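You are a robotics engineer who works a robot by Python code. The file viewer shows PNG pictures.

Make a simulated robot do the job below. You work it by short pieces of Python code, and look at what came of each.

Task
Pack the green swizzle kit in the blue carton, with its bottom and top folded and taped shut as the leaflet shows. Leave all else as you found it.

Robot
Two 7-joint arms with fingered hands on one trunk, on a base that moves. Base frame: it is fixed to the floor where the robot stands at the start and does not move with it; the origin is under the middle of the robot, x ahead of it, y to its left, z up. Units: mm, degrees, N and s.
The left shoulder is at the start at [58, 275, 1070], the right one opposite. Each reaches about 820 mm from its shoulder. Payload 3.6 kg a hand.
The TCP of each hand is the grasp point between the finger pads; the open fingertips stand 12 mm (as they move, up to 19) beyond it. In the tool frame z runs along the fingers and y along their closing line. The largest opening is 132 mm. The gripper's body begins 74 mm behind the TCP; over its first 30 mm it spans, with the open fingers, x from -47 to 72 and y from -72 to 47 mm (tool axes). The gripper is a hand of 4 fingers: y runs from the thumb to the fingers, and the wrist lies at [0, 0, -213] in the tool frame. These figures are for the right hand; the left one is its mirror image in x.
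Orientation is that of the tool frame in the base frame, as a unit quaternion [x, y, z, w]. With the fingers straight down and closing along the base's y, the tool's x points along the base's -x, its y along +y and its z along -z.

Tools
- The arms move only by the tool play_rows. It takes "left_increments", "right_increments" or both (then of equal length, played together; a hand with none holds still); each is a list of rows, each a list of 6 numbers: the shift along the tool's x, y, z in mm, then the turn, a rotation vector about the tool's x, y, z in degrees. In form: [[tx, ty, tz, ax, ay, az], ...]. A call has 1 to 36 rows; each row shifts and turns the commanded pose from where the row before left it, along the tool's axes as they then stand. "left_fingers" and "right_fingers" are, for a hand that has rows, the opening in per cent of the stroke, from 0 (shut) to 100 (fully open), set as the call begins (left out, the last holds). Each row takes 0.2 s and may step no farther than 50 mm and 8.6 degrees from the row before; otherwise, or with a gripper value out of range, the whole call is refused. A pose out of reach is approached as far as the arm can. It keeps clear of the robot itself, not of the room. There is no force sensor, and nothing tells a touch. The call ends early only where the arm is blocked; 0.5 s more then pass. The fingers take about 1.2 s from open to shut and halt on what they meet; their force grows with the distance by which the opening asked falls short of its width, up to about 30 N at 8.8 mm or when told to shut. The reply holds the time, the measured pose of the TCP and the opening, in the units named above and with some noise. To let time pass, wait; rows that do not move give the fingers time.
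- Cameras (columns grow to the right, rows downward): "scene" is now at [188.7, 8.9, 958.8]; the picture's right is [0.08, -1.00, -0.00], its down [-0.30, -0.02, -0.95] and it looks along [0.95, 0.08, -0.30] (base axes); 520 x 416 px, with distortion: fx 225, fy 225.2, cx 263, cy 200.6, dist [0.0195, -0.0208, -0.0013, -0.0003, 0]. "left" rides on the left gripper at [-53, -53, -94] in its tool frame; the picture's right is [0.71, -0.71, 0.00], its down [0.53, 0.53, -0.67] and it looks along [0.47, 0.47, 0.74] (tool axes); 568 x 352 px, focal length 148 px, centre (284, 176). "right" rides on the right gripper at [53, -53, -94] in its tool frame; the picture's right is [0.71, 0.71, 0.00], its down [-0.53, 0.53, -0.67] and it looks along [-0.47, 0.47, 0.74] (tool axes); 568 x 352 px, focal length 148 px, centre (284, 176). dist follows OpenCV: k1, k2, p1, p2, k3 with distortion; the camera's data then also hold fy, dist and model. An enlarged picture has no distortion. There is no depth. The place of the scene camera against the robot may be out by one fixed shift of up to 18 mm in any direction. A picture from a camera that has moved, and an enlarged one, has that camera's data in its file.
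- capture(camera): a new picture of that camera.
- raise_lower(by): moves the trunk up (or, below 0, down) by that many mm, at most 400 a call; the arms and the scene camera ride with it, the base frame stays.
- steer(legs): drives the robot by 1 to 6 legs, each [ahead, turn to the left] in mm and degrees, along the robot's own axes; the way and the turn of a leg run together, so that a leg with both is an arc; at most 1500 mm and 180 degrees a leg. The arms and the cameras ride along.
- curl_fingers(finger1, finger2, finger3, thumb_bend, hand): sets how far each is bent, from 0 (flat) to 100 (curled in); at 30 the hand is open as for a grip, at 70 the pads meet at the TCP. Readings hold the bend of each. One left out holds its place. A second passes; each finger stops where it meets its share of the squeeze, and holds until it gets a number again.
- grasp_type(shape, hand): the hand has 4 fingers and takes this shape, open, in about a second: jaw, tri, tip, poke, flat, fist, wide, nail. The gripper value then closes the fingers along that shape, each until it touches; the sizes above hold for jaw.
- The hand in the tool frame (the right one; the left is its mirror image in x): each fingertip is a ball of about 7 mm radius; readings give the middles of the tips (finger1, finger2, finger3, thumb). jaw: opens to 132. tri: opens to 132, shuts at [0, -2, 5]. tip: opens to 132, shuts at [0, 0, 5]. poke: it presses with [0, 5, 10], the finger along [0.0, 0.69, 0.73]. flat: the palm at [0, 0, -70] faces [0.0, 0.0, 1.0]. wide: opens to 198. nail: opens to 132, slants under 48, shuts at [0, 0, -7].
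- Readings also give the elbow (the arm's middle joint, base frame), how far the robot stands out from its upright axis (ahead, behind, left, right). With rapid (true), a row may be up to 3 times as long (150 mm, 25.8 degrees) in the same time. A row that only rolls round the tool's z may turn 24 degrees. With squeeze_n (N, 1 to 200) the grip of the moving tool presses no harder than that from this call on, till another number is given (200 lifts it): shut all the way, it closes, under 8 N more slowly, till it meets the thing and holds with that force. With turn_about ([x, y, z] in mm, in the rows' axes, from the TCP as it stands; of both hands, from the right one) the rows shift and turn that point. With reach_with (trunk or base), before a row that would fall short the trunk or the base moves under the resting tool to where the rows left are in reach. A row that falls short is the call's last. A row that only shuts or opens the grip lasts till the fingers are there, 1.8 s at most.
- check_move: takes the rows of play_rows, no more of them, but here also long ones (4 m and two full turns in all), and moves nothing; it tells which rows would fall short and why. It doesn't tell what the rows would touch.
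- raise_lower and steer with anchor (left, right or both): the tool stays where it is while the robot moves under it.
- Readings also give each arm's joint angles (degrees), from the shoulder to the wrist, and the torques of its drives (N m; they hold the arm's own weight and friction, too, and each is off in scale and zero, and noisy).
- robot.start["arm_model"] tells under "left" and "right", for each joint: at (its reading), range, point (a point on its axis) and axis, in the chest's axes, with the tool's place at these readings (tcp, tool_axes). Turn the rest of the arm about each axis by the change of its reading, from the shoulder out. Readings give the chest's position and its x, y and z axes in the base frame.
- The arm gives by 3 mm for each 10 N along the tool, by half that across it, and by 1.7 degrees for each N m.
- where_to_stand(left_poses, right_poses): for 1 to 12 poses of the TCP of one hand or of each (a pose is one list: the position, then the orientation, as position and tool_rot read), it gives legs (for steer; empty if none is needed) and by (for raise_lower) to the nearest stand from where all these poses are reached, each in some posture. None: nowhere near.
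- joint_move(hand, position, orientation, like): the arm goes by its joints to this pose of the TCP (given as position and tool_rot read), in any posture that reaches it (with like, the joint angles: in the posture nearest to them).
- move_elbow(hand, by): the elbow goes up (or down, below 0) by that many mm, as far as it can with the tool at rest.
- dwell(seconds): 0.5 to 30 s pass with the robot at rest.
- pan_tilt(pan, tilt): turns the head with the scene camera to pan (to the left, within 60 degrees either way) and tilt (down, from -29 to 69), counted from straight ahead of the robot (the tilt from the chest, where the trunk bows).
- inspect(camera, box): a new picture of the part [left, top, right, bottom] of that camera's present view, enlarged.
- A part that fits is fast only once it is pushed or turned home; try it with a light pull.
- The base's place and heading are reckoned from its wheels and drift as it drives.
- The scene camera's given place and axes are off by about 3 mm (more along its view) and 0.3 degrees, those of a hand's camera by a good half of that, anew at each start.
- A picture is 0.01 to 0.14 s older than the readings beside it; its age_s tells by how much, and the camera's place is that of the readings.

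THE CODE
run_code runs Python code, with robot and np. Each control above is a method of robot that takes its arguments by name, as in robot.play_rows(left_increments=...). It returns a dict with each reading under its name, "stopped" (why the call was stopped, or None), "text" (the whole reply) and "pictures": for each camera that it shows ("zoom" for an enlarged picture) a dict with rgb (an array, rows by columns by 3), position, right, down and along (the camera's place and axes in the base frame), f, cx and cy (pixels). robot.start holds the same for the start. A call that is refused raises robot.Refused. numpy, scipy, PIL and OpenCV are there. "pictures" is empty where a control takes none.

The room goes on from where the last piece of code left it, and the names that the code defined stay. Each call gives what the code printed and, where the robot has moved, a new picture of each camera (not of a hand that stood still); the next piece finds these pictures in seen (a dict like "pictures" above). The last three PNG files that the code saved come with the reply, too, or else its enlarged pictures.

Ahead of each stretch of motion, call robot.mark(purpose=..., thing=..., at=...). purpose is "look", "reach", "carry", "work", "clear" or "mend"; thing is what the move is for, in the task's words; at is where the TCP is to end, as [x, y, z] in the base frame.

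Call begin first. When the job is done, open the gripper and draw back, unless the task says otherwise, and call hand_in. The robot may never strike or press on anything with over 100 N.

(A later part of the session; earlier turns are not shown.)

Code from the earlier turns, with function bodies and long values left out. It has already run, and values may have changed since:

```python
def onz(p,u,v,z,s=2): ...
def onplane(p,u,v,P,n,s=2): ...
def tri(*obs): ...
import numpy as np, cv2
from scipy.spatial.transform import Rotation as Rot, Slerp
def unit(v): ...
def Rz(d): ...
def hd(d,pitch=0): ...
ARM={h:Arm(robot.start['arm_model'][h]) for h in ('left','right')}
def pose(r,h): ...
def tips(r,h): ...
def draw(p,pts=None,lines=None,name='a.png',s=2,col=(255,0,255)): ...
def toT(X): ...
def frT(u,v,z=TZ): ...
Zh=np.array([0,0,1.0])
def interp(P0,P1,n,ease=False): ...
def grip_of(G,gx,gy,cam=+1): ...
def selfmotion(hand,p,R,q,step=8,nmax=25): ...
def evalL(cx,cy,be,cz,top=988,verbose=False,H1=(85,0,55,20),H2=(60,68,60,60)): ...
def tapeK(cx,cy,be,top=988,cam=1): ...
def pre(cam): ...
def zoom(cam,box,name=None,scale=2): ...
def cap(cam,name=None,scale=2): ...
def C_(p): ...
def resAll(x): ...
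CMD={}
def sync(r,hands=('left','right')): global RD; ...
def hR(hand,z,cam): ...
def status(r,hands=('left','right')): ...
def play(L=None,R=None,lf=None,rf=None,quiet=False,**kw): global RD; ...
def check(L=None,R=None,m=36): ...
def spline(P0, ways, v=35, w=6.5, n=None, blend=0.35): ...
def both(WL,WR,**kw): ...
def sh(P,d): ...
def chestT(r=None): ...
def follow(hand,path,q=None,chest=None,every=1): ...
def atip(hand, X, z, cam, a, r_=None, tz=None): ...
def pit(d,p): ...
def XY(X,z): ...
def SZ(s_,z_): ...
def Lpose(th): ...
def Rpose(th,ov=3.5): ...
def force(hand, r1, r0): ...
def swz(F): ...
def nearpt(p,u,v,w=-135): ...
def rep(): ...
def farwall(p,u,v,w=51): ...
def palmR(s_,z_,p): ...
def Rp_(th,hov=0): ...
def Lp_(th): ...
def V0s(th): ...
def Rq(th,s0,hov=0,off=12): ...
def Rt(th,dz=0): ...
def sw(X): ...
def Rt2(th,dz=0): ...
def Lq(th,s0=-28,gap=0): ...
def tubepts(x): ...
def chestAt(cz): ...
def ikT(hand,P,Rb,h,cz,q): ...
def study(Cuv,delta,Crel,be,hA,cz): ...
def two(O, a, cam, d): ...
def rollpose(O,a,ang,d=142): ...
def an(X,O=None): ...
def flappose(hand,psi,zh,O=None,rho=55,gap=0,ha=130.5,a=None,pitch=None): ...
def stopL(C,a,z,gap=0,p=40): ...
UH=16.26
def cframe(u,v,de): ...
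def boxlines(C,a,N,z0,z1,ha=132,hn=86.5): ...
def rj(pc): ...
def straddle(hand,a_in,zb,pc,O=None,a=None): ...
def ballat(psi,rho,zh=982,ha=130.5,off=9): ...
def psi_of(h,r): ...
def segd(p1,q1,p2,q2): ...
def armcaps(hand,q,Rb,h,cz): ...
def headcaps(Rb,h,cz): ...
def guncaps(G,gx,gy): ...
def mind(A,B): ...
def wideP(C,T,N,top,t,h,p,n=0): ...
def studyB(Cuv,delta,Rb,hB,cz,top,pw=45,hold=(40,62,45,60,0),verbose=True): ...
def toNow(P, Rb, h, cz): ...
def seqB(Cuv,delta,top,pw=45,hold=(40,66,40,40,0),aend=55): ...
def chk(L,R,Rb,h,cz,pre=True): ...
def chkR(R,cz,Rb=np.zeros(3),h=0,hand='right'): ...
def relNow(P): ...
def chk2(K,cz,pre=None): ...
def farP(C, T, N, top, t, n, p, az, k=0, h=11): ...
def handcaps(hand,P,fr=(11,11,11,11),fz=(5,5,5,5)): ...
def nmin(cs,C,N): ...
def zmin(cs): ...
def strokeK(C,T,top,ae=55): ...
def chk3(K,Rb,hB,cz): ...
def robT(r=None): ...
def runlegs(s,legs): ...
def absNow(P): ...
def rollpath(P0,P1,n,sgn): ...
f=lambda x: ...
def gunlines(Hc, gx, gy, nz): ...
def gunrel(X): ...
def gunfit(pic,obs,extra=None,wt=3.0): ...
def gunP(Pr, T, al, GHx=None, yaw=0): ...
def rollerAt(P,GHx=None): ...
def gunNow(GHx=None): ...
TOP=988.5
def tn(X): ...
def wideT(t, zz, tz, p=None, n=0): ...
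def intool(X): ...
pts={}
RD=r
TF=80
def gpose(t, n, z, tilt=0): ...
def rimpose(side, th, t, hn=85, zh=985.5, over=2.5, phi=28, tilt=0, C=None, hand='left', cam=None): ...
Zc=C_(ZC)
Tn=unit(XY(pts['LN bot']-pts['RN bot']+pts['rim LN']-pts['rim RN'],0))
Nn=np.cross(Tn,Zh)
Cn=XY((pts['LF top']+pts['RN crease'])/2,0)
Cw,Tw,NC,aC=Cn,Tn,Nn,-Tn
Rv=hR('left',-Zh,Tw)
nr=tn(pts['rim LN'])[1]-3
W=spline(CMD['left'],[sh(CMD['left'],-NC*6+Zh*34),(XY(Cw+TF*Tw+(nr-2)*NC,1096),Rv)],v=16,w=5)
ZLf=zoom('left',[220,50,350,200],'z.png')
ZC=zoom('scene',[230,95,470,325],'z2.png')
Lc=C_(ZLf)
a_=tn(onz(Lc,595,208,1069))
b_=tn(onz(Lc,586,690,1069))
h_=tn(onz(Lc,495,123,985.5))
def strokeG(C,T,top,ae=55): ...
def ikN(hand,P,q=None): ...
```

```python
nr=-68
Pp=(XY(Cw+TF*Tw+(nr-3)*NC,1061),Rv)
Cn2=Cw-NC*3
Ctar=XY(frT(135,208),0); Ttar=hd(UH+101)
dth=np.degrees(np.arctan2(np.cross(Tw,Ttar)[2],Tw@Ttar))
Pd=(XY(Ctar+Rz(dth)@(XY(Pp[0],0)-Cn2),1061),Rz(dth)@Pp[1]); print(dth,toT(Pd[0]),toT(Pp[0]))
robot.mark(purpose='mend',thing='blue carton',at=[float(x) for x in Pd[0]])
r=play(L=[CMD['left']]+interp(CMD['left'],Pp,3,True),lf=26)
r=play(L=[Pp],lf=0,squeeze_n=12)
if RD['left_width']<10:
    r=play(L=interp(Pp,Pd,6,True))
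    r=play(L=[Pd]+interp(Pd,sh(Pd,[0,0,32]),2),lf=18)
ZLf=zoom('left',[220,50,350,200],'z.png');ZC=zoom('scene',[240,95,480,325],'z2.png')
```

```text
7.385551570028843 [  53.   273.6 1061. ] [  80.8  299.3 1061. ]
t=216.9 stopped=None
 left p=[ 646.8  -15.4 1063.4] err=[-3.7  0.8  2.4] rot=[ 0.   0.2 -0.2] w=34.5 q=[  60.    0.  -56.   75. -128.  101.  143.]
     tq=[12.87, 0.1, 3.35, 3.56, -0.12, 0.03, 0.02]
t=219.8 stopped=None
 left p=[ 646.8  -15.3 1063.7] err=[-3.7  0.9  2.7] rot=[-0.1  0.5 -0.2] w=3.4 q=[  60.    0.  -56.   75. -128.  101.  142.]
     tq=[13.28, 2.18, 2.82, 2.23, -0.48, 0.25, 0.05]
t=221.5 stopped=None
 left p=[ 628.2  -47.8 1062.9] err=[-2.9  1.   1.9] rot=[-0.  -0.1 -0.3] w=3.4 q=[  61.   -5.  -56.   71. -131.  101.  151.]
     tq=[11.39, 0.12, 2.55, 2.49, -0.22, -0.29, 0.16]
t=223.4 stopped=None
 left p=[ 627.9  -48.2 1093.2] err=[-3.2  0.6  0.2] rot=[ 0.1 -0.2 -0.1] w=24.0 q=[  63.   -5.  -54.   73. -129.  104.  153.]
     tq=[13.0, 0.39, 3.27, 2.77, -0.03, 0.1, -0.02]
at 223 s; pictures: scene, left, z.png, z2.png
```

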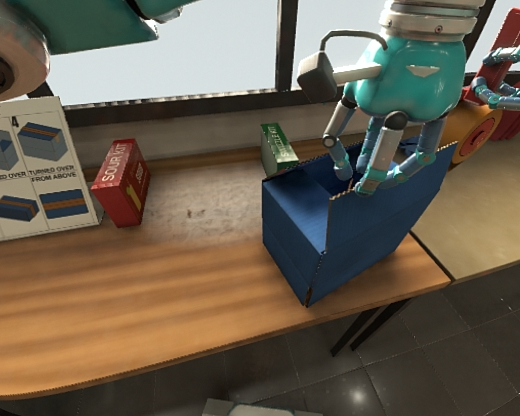

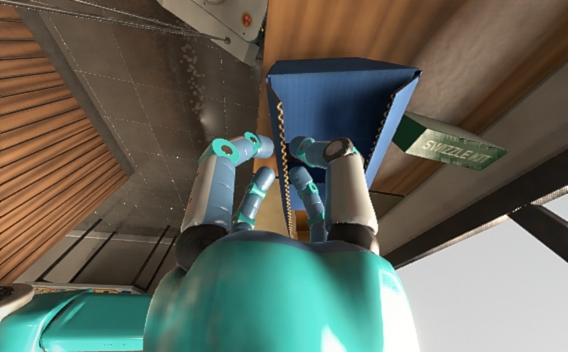

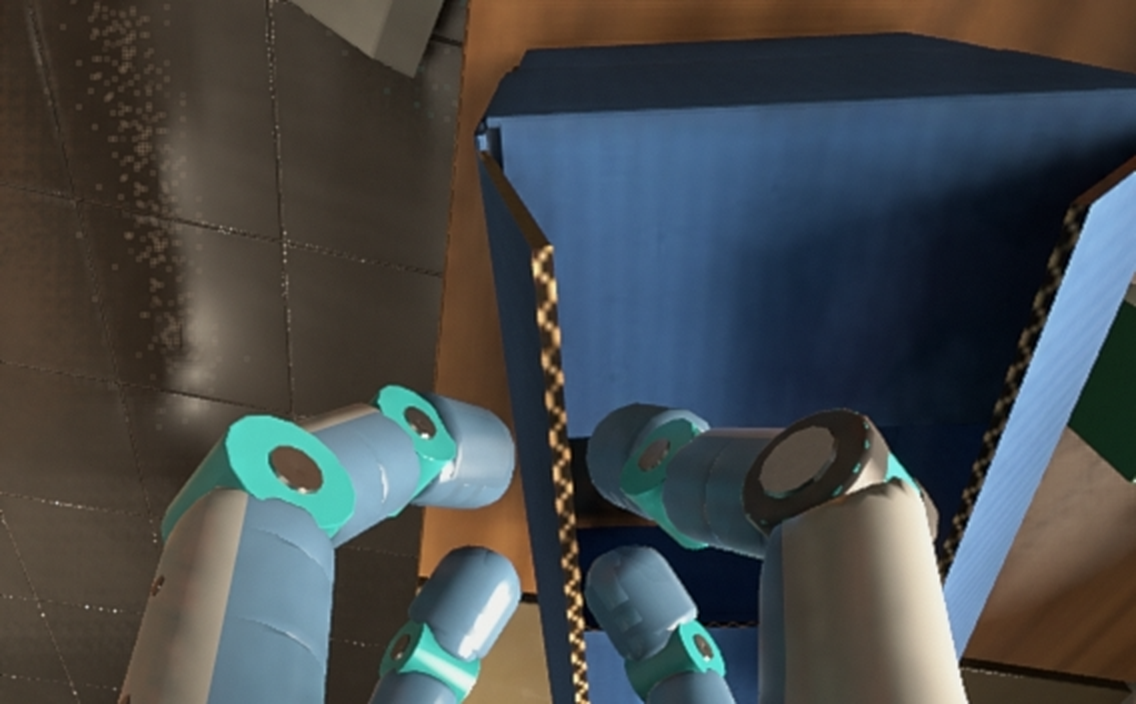

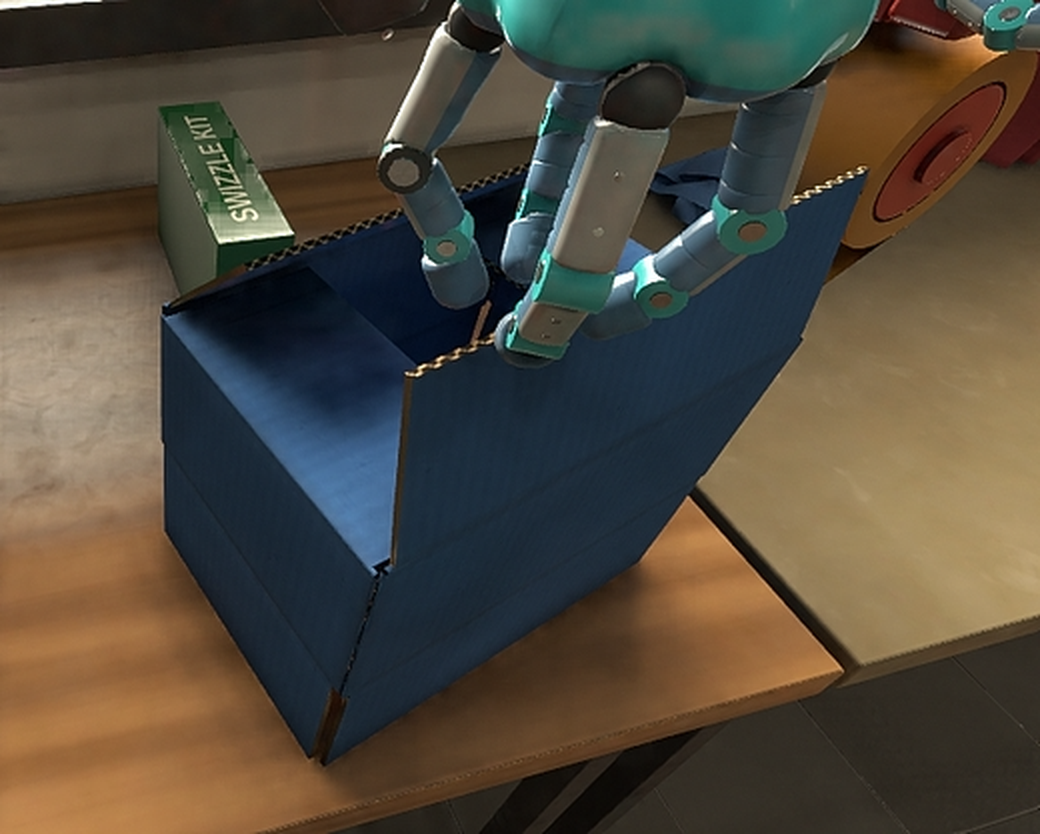

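```python
Zc=C_(ZC);Lc=C_(ZLf)
for nm,uv,z in [('LN top',(374,574),983.5),('LF top',(165,316),983.5),('RN crease',(802,338),985),('hinge LN',(393,564),985),('LF bot',(165,529),799),('LN bot',(326,765),799),('RN bot',(638,560),799),('rim LN',(410,375),1069.5),('rim RN',(864,169),1069.5)]:
    X=onz(Zc,*uv,z); pts[nm]=X; print(nm,toT(X).round(1))
A=onz(Lc,541,249,1069.5);B=onz(Lc,582,695,1069.5);Hh=onz(Lc,483,152,985.5)
Tn=unit(XY(pts['LN bot']-pts['RN bot']+pts['rim LN']-pts['rim RN'],0)); print(np.degrees(np.arctan2(Tn[1],Tn[0]))-UH,np.degrees(np.arctan2((A-B)[1],(A-B)[0]))-UH)
Tw=unit(Tn+unit(XY(A-B,0))); NC=np.cross(Tw,Zh); aC=-Tw
Cw=XY((pts['LF top']+pts['RN crease'])/2,0)-NC*2; print(toT(Cw))
a_,b_,h_=tn(A),tn(B),tn(Hh); ph=tn(pose(RD,'left')[0]); print(a_,b_,h_,ph,tn(CMD['left'][0]),'roller',tn(rollerAt(pose(RD,'right'))))
nr=np.interp(TF,[b_[0],a_[0]],[b_[1],a_[1]]); hn=-h_[1]; th0=np.degrees(np.arcsin((nr+hn)/85)); print(nr,hn,th0)
corr=(tn(CMD['left'][0])-ph)*[1,1,0]; print(corr)
```

```text
LN top [ 26.1 319.7 983.5]
LF top [189.5 355.9 983.5]
RN crease [ 93.2  62.9 985. ]
hinge LN [ 27.4 311.7 985. ]
LF bot [192.5 354.9 799. ]
LN bot [ 25.3 311.4 799. ]
RN bot [ 91.8  68.1 799. ]
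rim LN [  42.   317.  1069.5]
rim RN [ 107.5   73.7 1069.5]
105.18195023000351 105.08441383872922
[139.4 208.9   0. ]
[130.2 -69.6  81. ] [ 20.9 -69.7  81. ] [129.9 -85.7  -3. ] [ 87.1 -69.  104.7] [ 85.  -66.6 104.5] roller [-180.5  -25.8  -52.3]
-69.64757172428969 85.74548345938574 10.917023877917277
[-2.1  2.4 -0. ]
at 223 s; pictures: none, as the robot has not moved
```

```python
cv=Tw*corr[0]+NC*corr[1]; TF=85
def nearP(th,ov,tl): return sh(rimpose(-1,th,TF,hn,over=ov,tilt=tl,phi=8),cv)
W=[CMD['left'],nearP(th0,-4,0),nearP(th0,1,0),nearP(th0,3,0),nearP(th0+5,3.5,0),nearP(22,3.5,2),nearP(30,3,5)]
robot.mark(purpose='work',thing='near long bottom flap of the blue carton',at=[float(x) for x in XY(Cw+Tw*85-NC*10,1002)])
r=play(L=W,lf=0,squeeze_n=200)
print(tn(pose(RD,'left')[0]),tn(W[-1][0]))
ZLf=zoom('left',[220,50,350,200],'z.png');ZC=zoom('scene',[240,95,480,325],'z2.png')
```

```text
t=226.1 stopped=None
 left p=[ 646.7  -38.6 1074.6] err=[-3.9  0.7  3. ] rot=[-0.1 -0.2 -0.2] w=0.0 q=[  64.   -5.  -57.   70. -133.  102.  156.]
     tq=[11.39, 2.18, 2.13, 2.04, -0.19, 0.0, -0.01]
[ 85.5 -47.9  86.1] [ 82.9 -45.   83.1]
at 226 s; pictures: scene, left, z.png, z2.png
```

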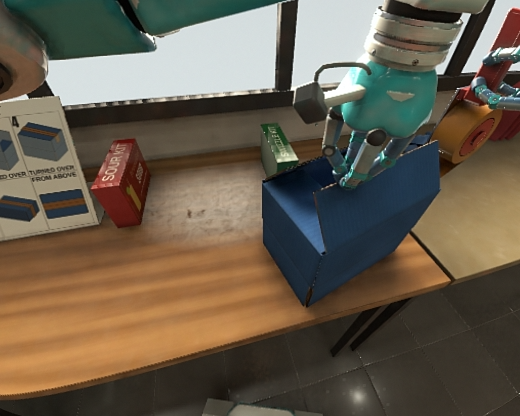

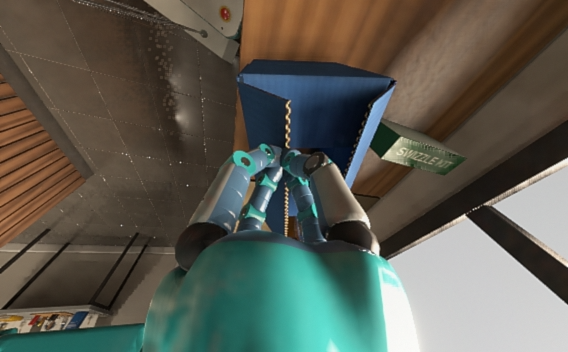

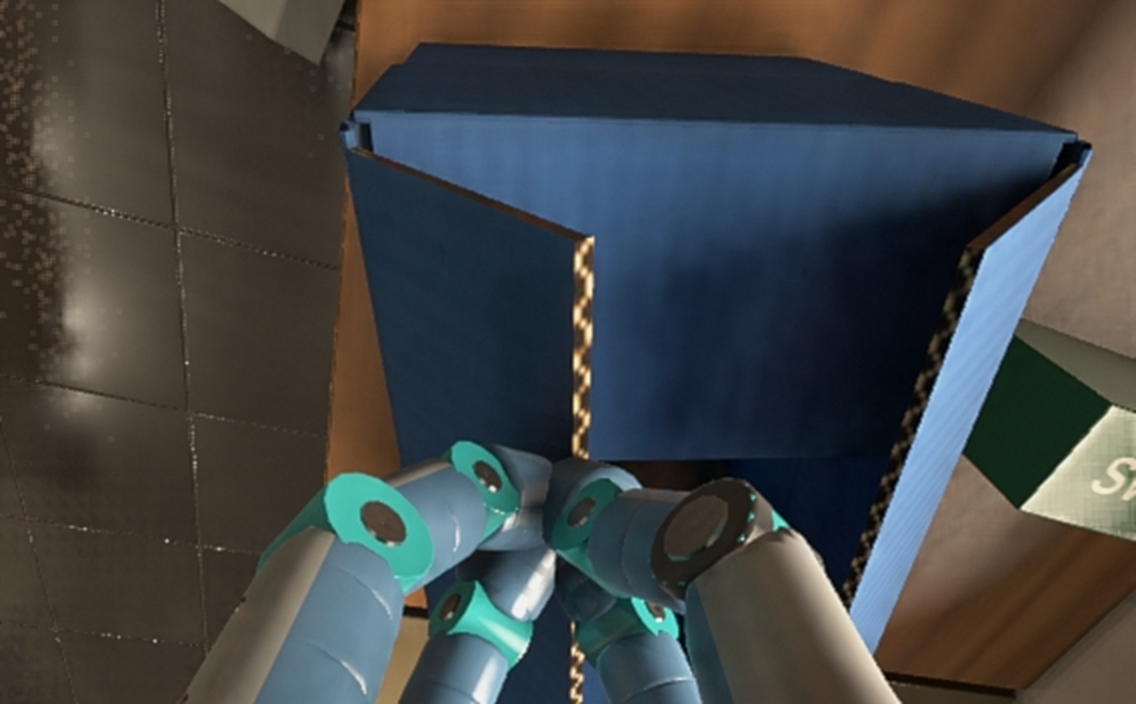

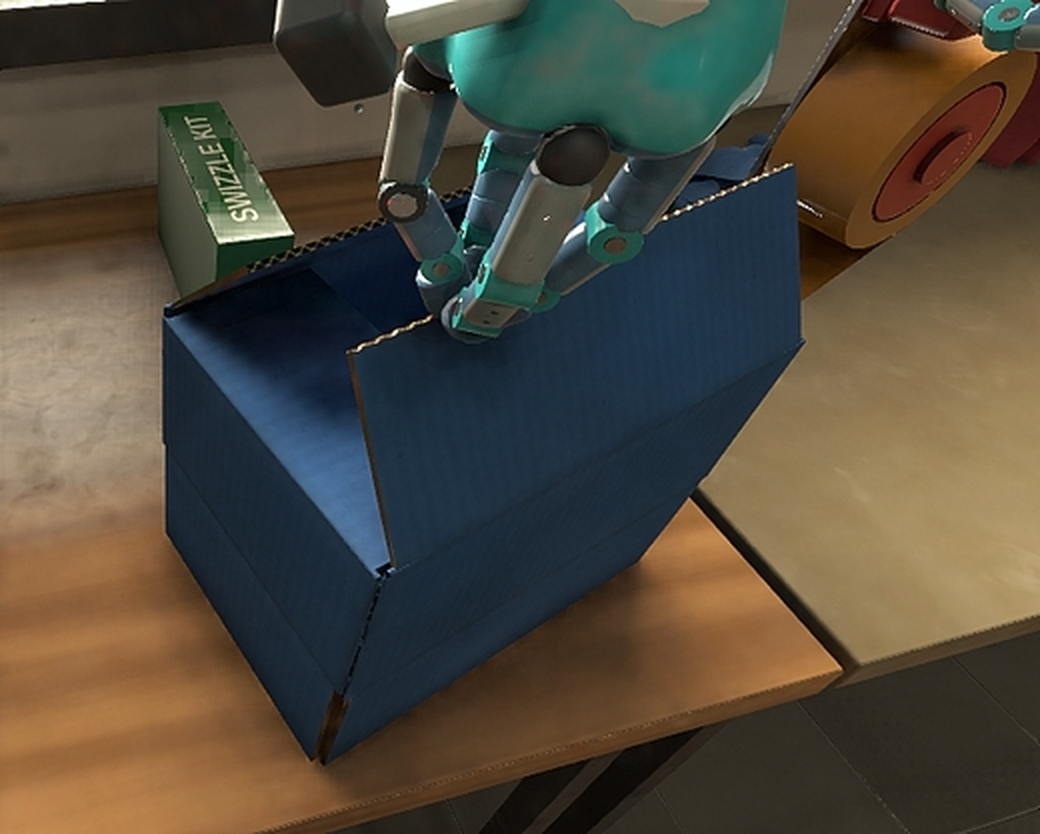

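```python
W=[nearP(*x) for x in [(39,3,9),(48,3,13),(57,3,18),(66,2.5,22),(75,2.5,26),(83,2.5,28),(90,3,28)]]
r=play(L=W)
print(tn(pose(RD,'left')[0]),tn(W[-1][0]))
ZLf=zoom('left',[190,40,400,200],'z.png');ZC=zoom('scene',[240,95,480,325],'z2.png')
```

```text
t=228.4 stopped=None
 left p=[ 680.6  -19.7 1002.5] err=[-2.3 -0.1  4. ] rot=[-0.3  0.1 -0.2] w=0.0 q=[  69.   -8.  -82.   61. -137.   92.  166.]
     tq=[10.11, 2.14, 2.18, 1.8, 0.3, 0.16, 0.03]
[84.  -9.1 14. ] [82.9 -7.1 10. ]
at 228 s; pictures: scene, left, z.png, z2.png
```

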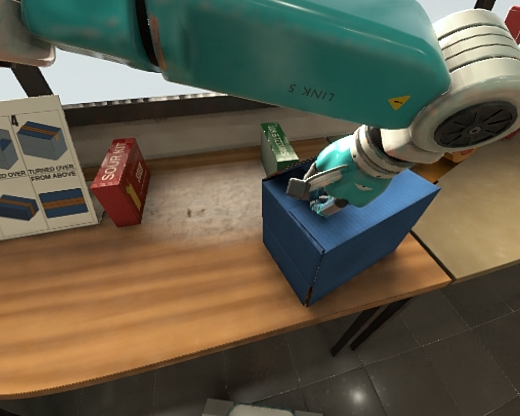

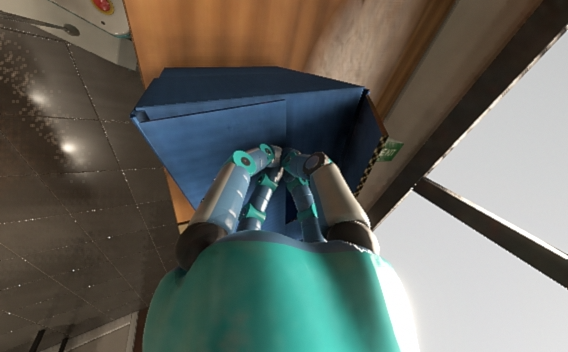

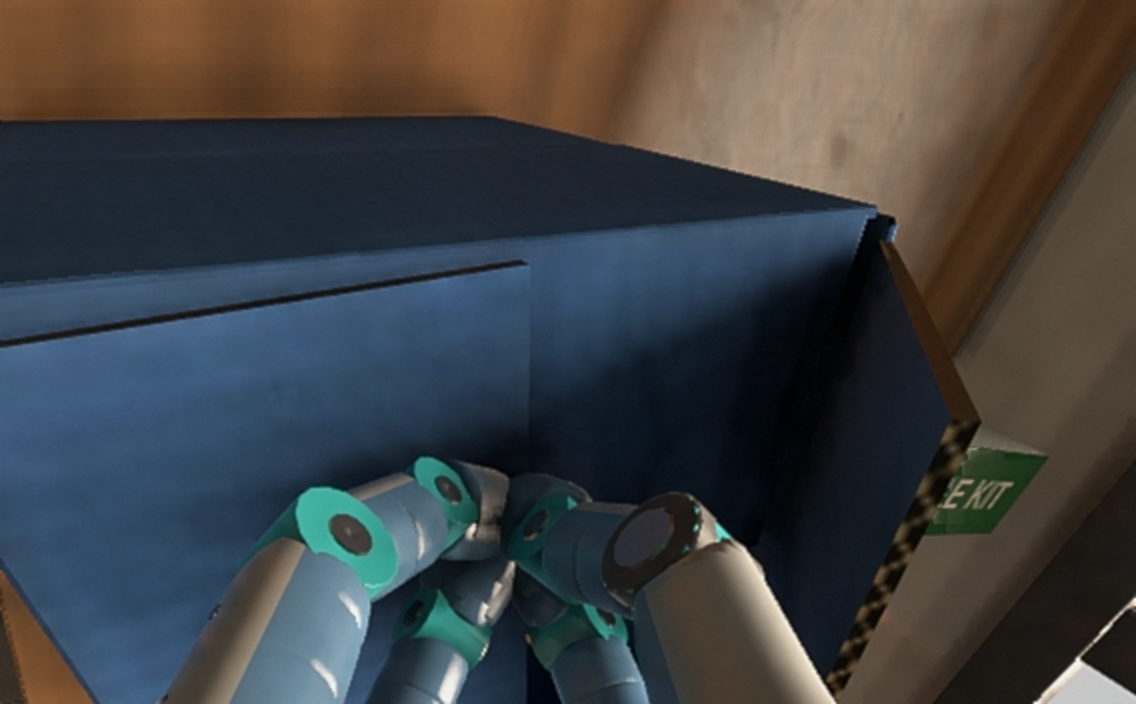

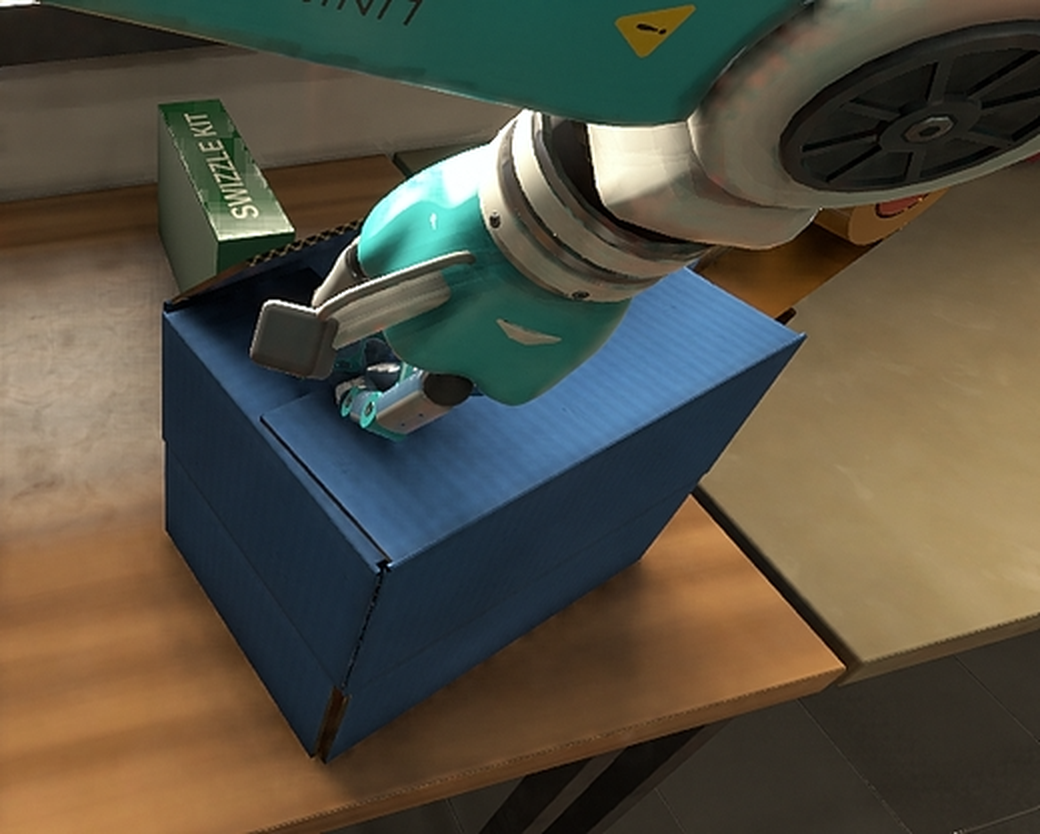

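```python
def holdP(t,h,p=55,pc=76,n=0):
    # lower pair of fingertips (middles) at (t, n, TOP+h)
    z=pit(-Tw,p); up=unit(Zh-z*(Zh@z)); R=hR('left',z,-up)
    return (XY(Cw+t*Tw+n*NC,TOP+h)-5*z+up*rj(pc)/np.sqrt(2),R)
W1=[nearP(*x) for x in [(78,1.5,26),(65,0.5,21),(52,-1,16),(40,-4,10)]]
W1+=[sh(W1[-1],[0,0,16])]
r=play(L=W1)
Rpre=gunP(XY(Cw-165*Tw,TOP-52),Tw,0)
WL,WR=both([holdP(98,78)],[Rpre],v=25,w=6.5)
check(L=WL+[holdP(98,8)],R=WR+[WR[-1]])
robot.mark(purpose='reach',thing='long bottom flaps of the blue carton',at=[float(x) for x in holdP(98,8)[0]])
r=play(L=WL,R=WR,lf=76)
print(np.array([tn(x) for x in tips(RD,'left')]).round(1),tn(rollerAt(pose(RD,'right'))))
PL=cap('left','l.png');ZC=zoom('scene',[240,95,480,325],'z2.png')
```

```text
t=229.9 stopped=None
 left p=[ 658.1  -32.1 1087.4] err=[-1.9  1.4  1.4] rot=[ 0.  -0.1 -0.1] w=0.0 q=[  73.   -0.  -67.   72. -122.   98.  162.]
     tq=[13.85, 2.24, 3.78, 2.11, -0.08, 0.17, 0.0]
every row is in reach (7 rows)
t=231.8 stopped=None
 left p=[ 695.5  -28.3 1094.6] err=[-1.3  0.5  0.8] rot=[-0.  -0.1 -0.2] w=99.2 q=[  56.   18.  -62.   97. -137.   68.  163.]
     tq=[13.13, 1.89, 4.15, 3.08, -0.25, -0.12, 0.11]
 right p=[ 832.4 -255.8 1148.8] err=[-1.4 -0.  -0.7] rot=[-0.2  0.1  0.1] w=27.8 q=[ 22.  44. -22.  84. -56.  21. -33.]
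     tq=[10.67, 9.89, 5.89, 4.37, 0.35, -0.2, -0.07]
[[ 97.6 -39.9  78.9]
 [ 33.2 -41.4 125.1]
 [ 32.8  39.3 126. ]
 [ 98.4  39.4  78. ]] [-164.7   -1.8  -52.7]
at 232 s; pictures: scene, right, left, l.png, z2.png
```

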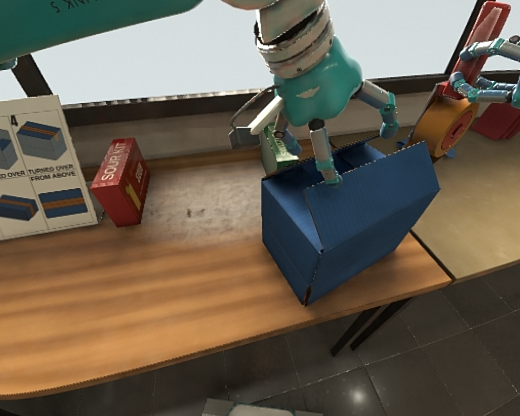

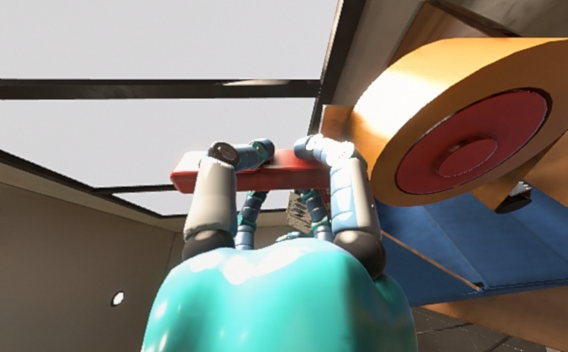

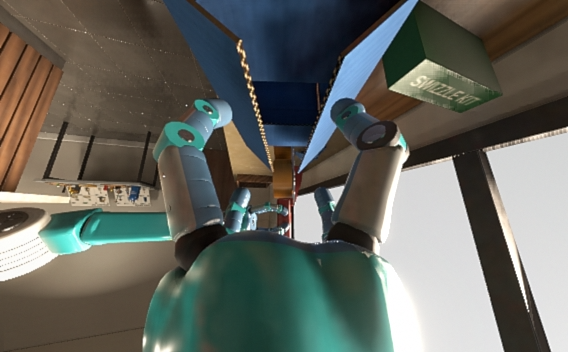

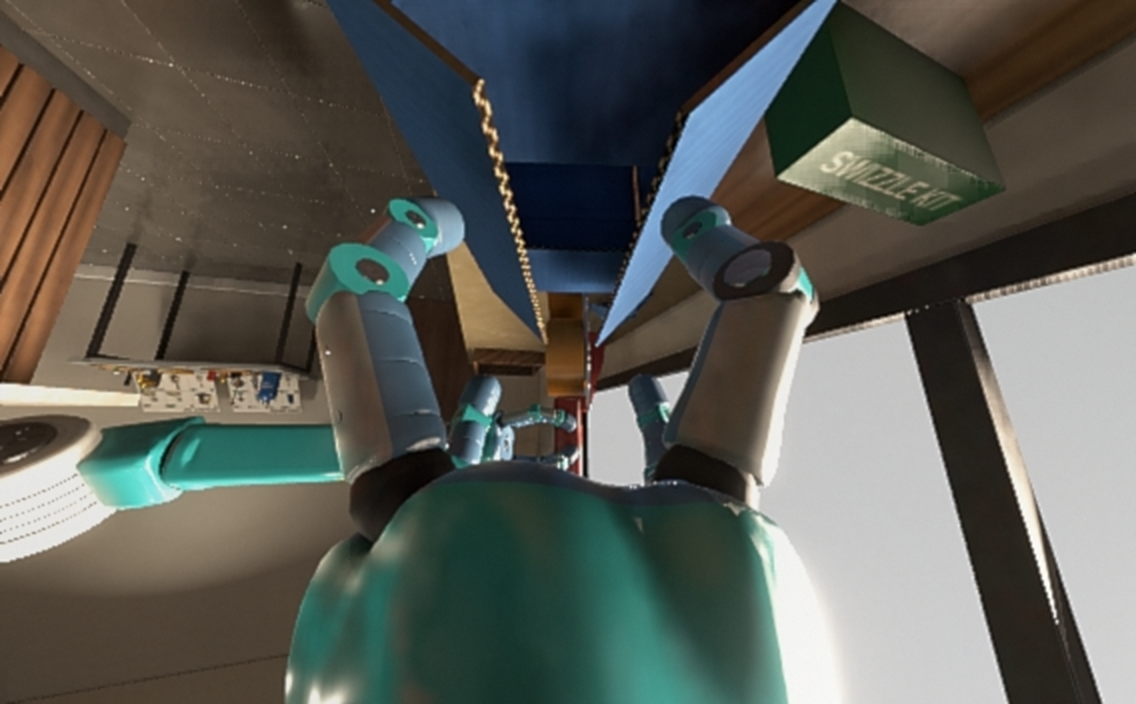

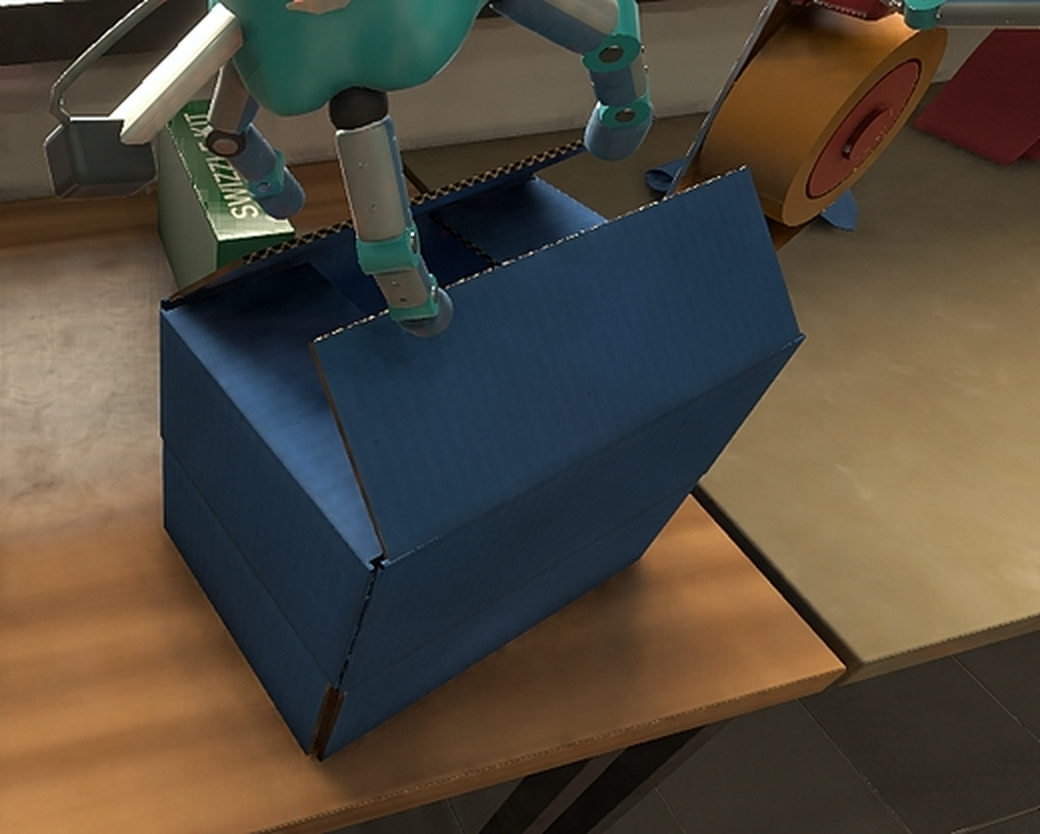

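```python
Lc=C_(PL)
for uv,t in [((478,82),128),((682,112),128),((541,340),-127),((600,345),-127)]: print(tn(onplane(Lc,*uv,Cw+Tw*t,Tw)).round(1))
robot.mark(purpose='work',thing='long bottom flaps of the blue carton',at=[float(x) for x in holdP(98,8)[0]])
W=[holdP(98,h,n=1) for h in [62,50,39,29,20,13,9]]
r=play(L=W)
print(np.array([tn(x) for x in tips(RD,'left')]).round(1))
PL=cap('left','l.png');ZC=zoom('scene',[240,95,480,325],'z2.png')
```

```text
[128.  -27.1  58.2]
[128.   22.2  67.8]
[-127.   -35.6   54.2]
[-127.    28.3   60. ]
t=233.7 stopped=None
 left p=[ 695.1  -27.8 1029.7] err=[-2.6  0.5  4.9] rot=[ 0.1  0.  -0.3] w=97.0 q=[  51.   16.  -66.   90. -141.   61.  160.]
     tq=[8.63, 3.04, 0.83, 0.78, 0.26, 0.65, -0.05]
[[ 97.8 -38.5  15. ]
 [ 33.9 -41.6  60.1]
 [ 33.3  39.2  61. ]
 [ 98.4  38.   15.7]]
at 234 s; pictures: scene, left, l.png, z2.png
```

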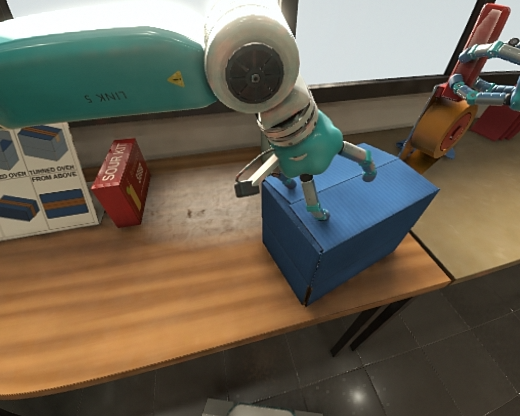

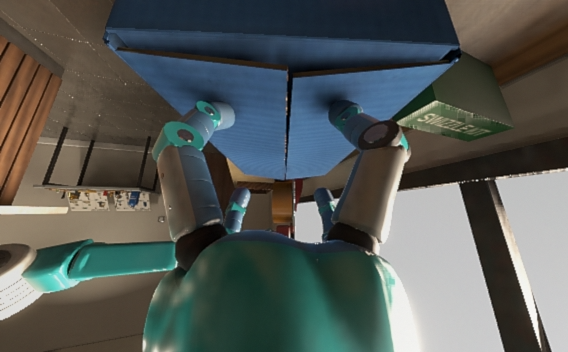

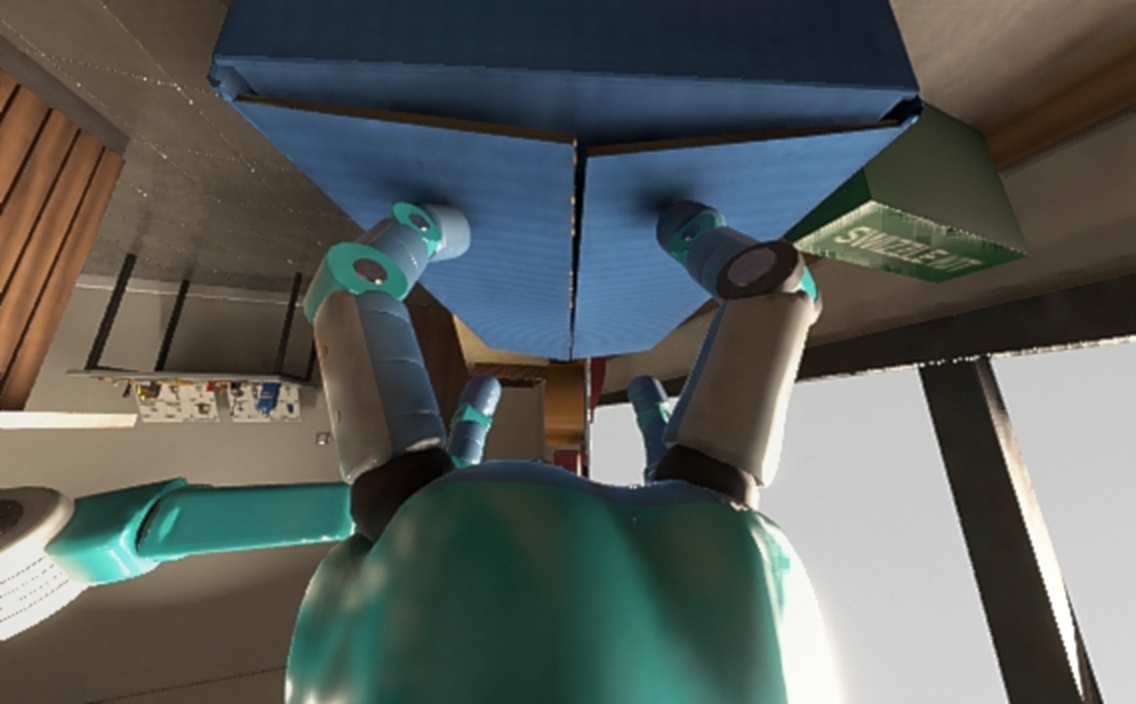

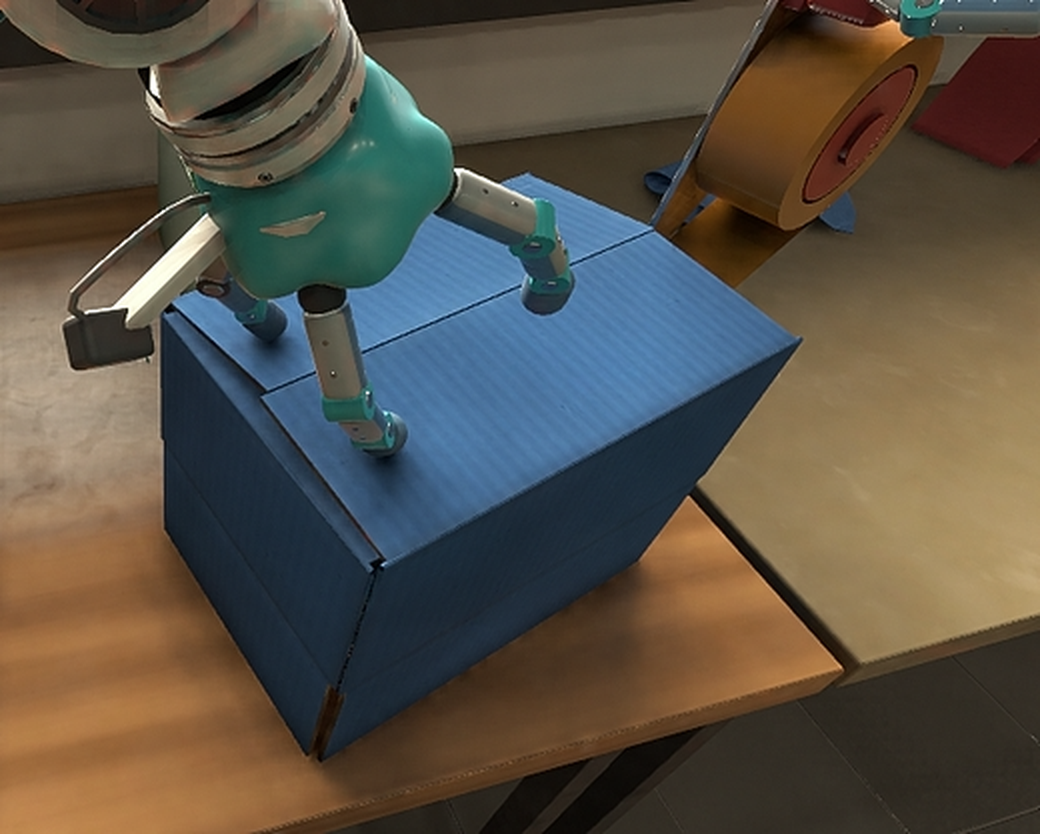

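```python
P=holdP(98,4,n=1); Rr=Rot.from_rotvec(Tw*np.radians(0.8)).as_matrix()
print((Rr@NC)[2])
if (Rr@NC)[2]>0: Rr=Rr.T
P=(P[0],Rr@P[1])
r=play(L=interp(CMD['left'],P,2))
print(np.array([tn(x) for x in tips(RD,'left')]).round(1))
PL=cap('left','l.png');ZC=zoom('scene',[370,60,500,220],'z2.png');Z=zoom('right',[360,100,568,352],'z.png')
```

```text
-0.013962180339145269
t=234.7 stopped=None
 left p=[ 695.8  -28.6 1025.7] err=[-1.9 -0.3  5.9] rot=[ 0.1 -0.  -0.4] w=100.4 q=[  51.   16.  -65.   90. -140.   60.  159.]
     tq=[6.72, 3.09, 0.34, 0.24, 0.15, 1.01, -0.01]
[[ 97.5 -39.6  11.1]
 [ 32.8 -41.2  56.6]
 [ 32.2  39.6  56.4]
 [ 98.1  39.5   8.9]]
at 235 s; pictures: scene, l.png, z2.png, z.png
```

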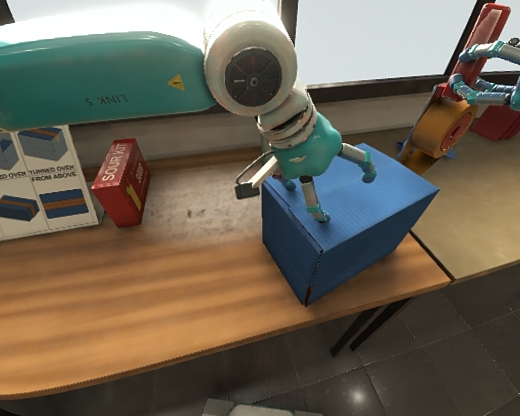

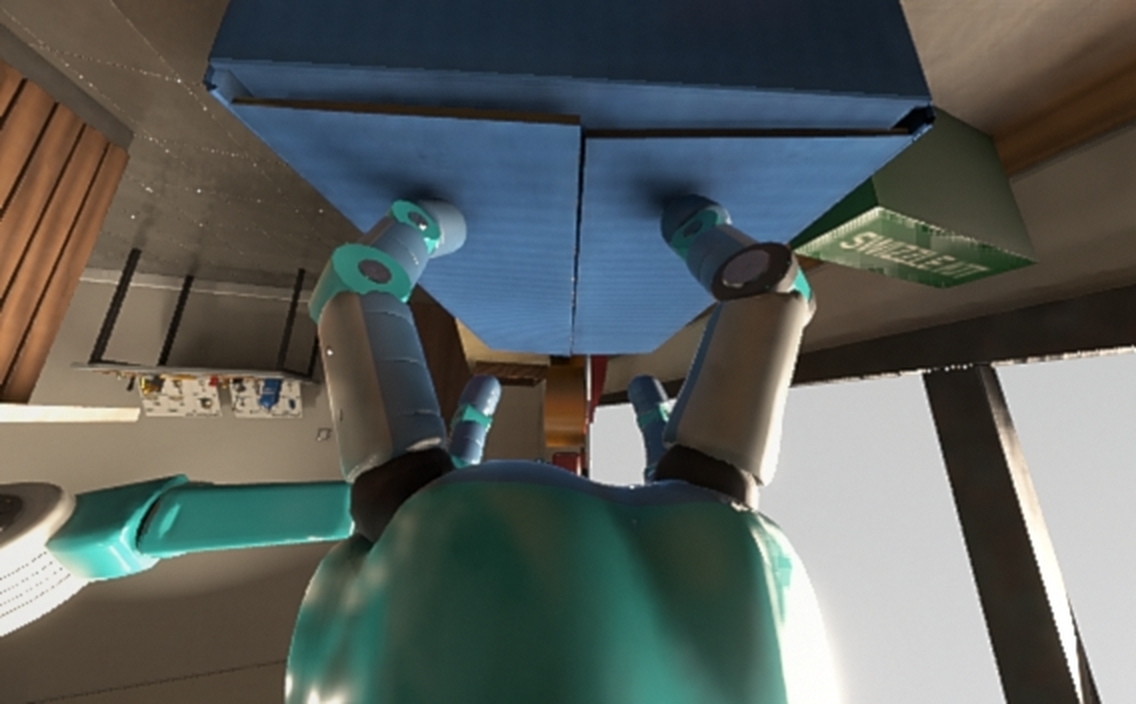

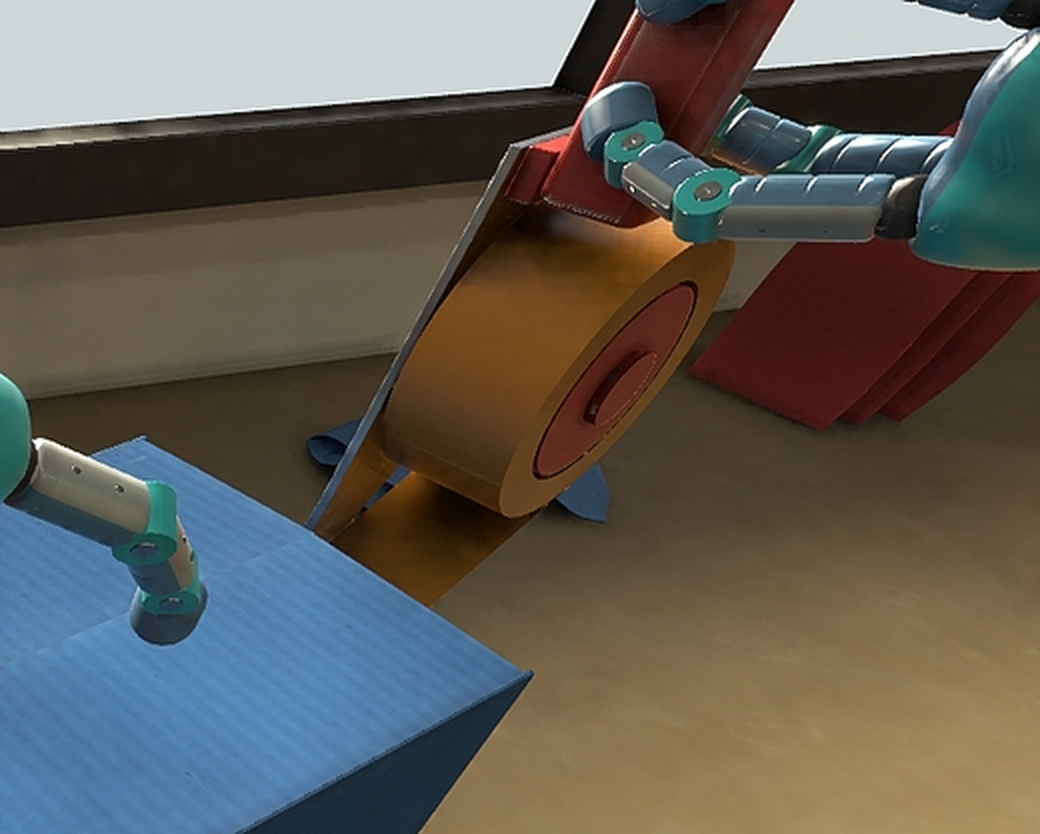

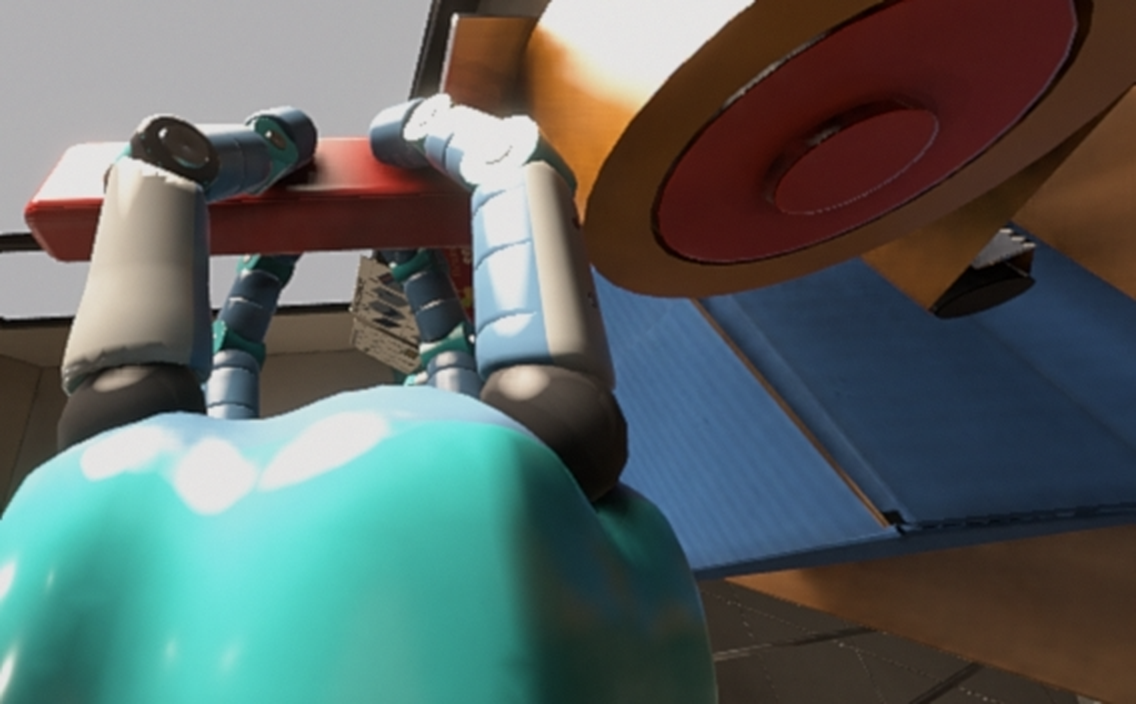

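```python
Zc=C_(ZC);Rc=C_(Z);Lc=C_(PL)
GH=gunfit(Z,{'hub':(860,163),'roller':(982,296),'blade':(1033,243),'plate':(453,14)})
for nm,pic,uv,z in [('seam R',Zc,(309,531),TOP),('RF',Zc,(140,438),TOP),('RN',Zc,(532,673),TOP),('RN',Rc,(893,531),TOP-1),('wall edge a',Rc,(722,297),982.5),('wall edge b',Rc,(903,514),982.5),('flap end a',Rc,(693,300),TOP),('flap end b',Rc,(884,527),TOP),('seam L',Lc,(582,132),TOP),('seam m',Lc,(574,290),TOP),('wall L a',Lc,(218,59),982.5),('wall L b',Lc,(925,95),982.5)]:
    print(nm,tn(onz(pic,*uv,z)).round(1))
print('RN tri',[tn(x) if i==0 else x for i,x in enumerate(tri((Zc,532,673),(Rc,897,532)))])
print('roller',tn(rollerAt(pose(RD,'right'))),tn(rollerAt(CMD['right'])))
ZLf=zoom('left',[250,150,320,240],None)
draw(C_(ZLf),lines=gunNow()+[[XY(Cw+Tw*t,TOP) for t in (-127,127)]],name='a.png');
draw(Zc,lines=gunNow()+[[XY(Cw+Tw*t,TOP) for t in (-127,127)]],name='b.png');
```

```text
rot about gx,gy,nz [ 2.   3.6 -0.6] shift [-0.7  1.2  0.1] res [-1.  -0.  -0.  -1.   0.6  0.4  1.6  1.5]
seam R [-129.4    6.6    0. ]
RF [-127.3   88.5    0. ]
RN [-121.8  -84.9    0. ]
RN [-125.9  -81.9   -1. ]
wall edge a [-129.4   -0.9   -6. ]
wall edge b [-128.1  -78.4   -6. ]
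flap end a [-122.1    2.8    0. ]
flap end b [-125.2  -80.8    0. ]
seam L [122.5   0.3   0. ]
seam m [29.  -0.8  0. ]
wall L a [134.6 -80.9  -6. ]
wall L b [126.8  83.1  -6. ]
RN tri [array([-125.8,  -83. ,   -2.4]), [0.9, 0.9]]
roller [-165.5   -2.3  -52. ] [-165.8   -2.   -51.9]
at 235 s; pictures: a.png, b.png
```

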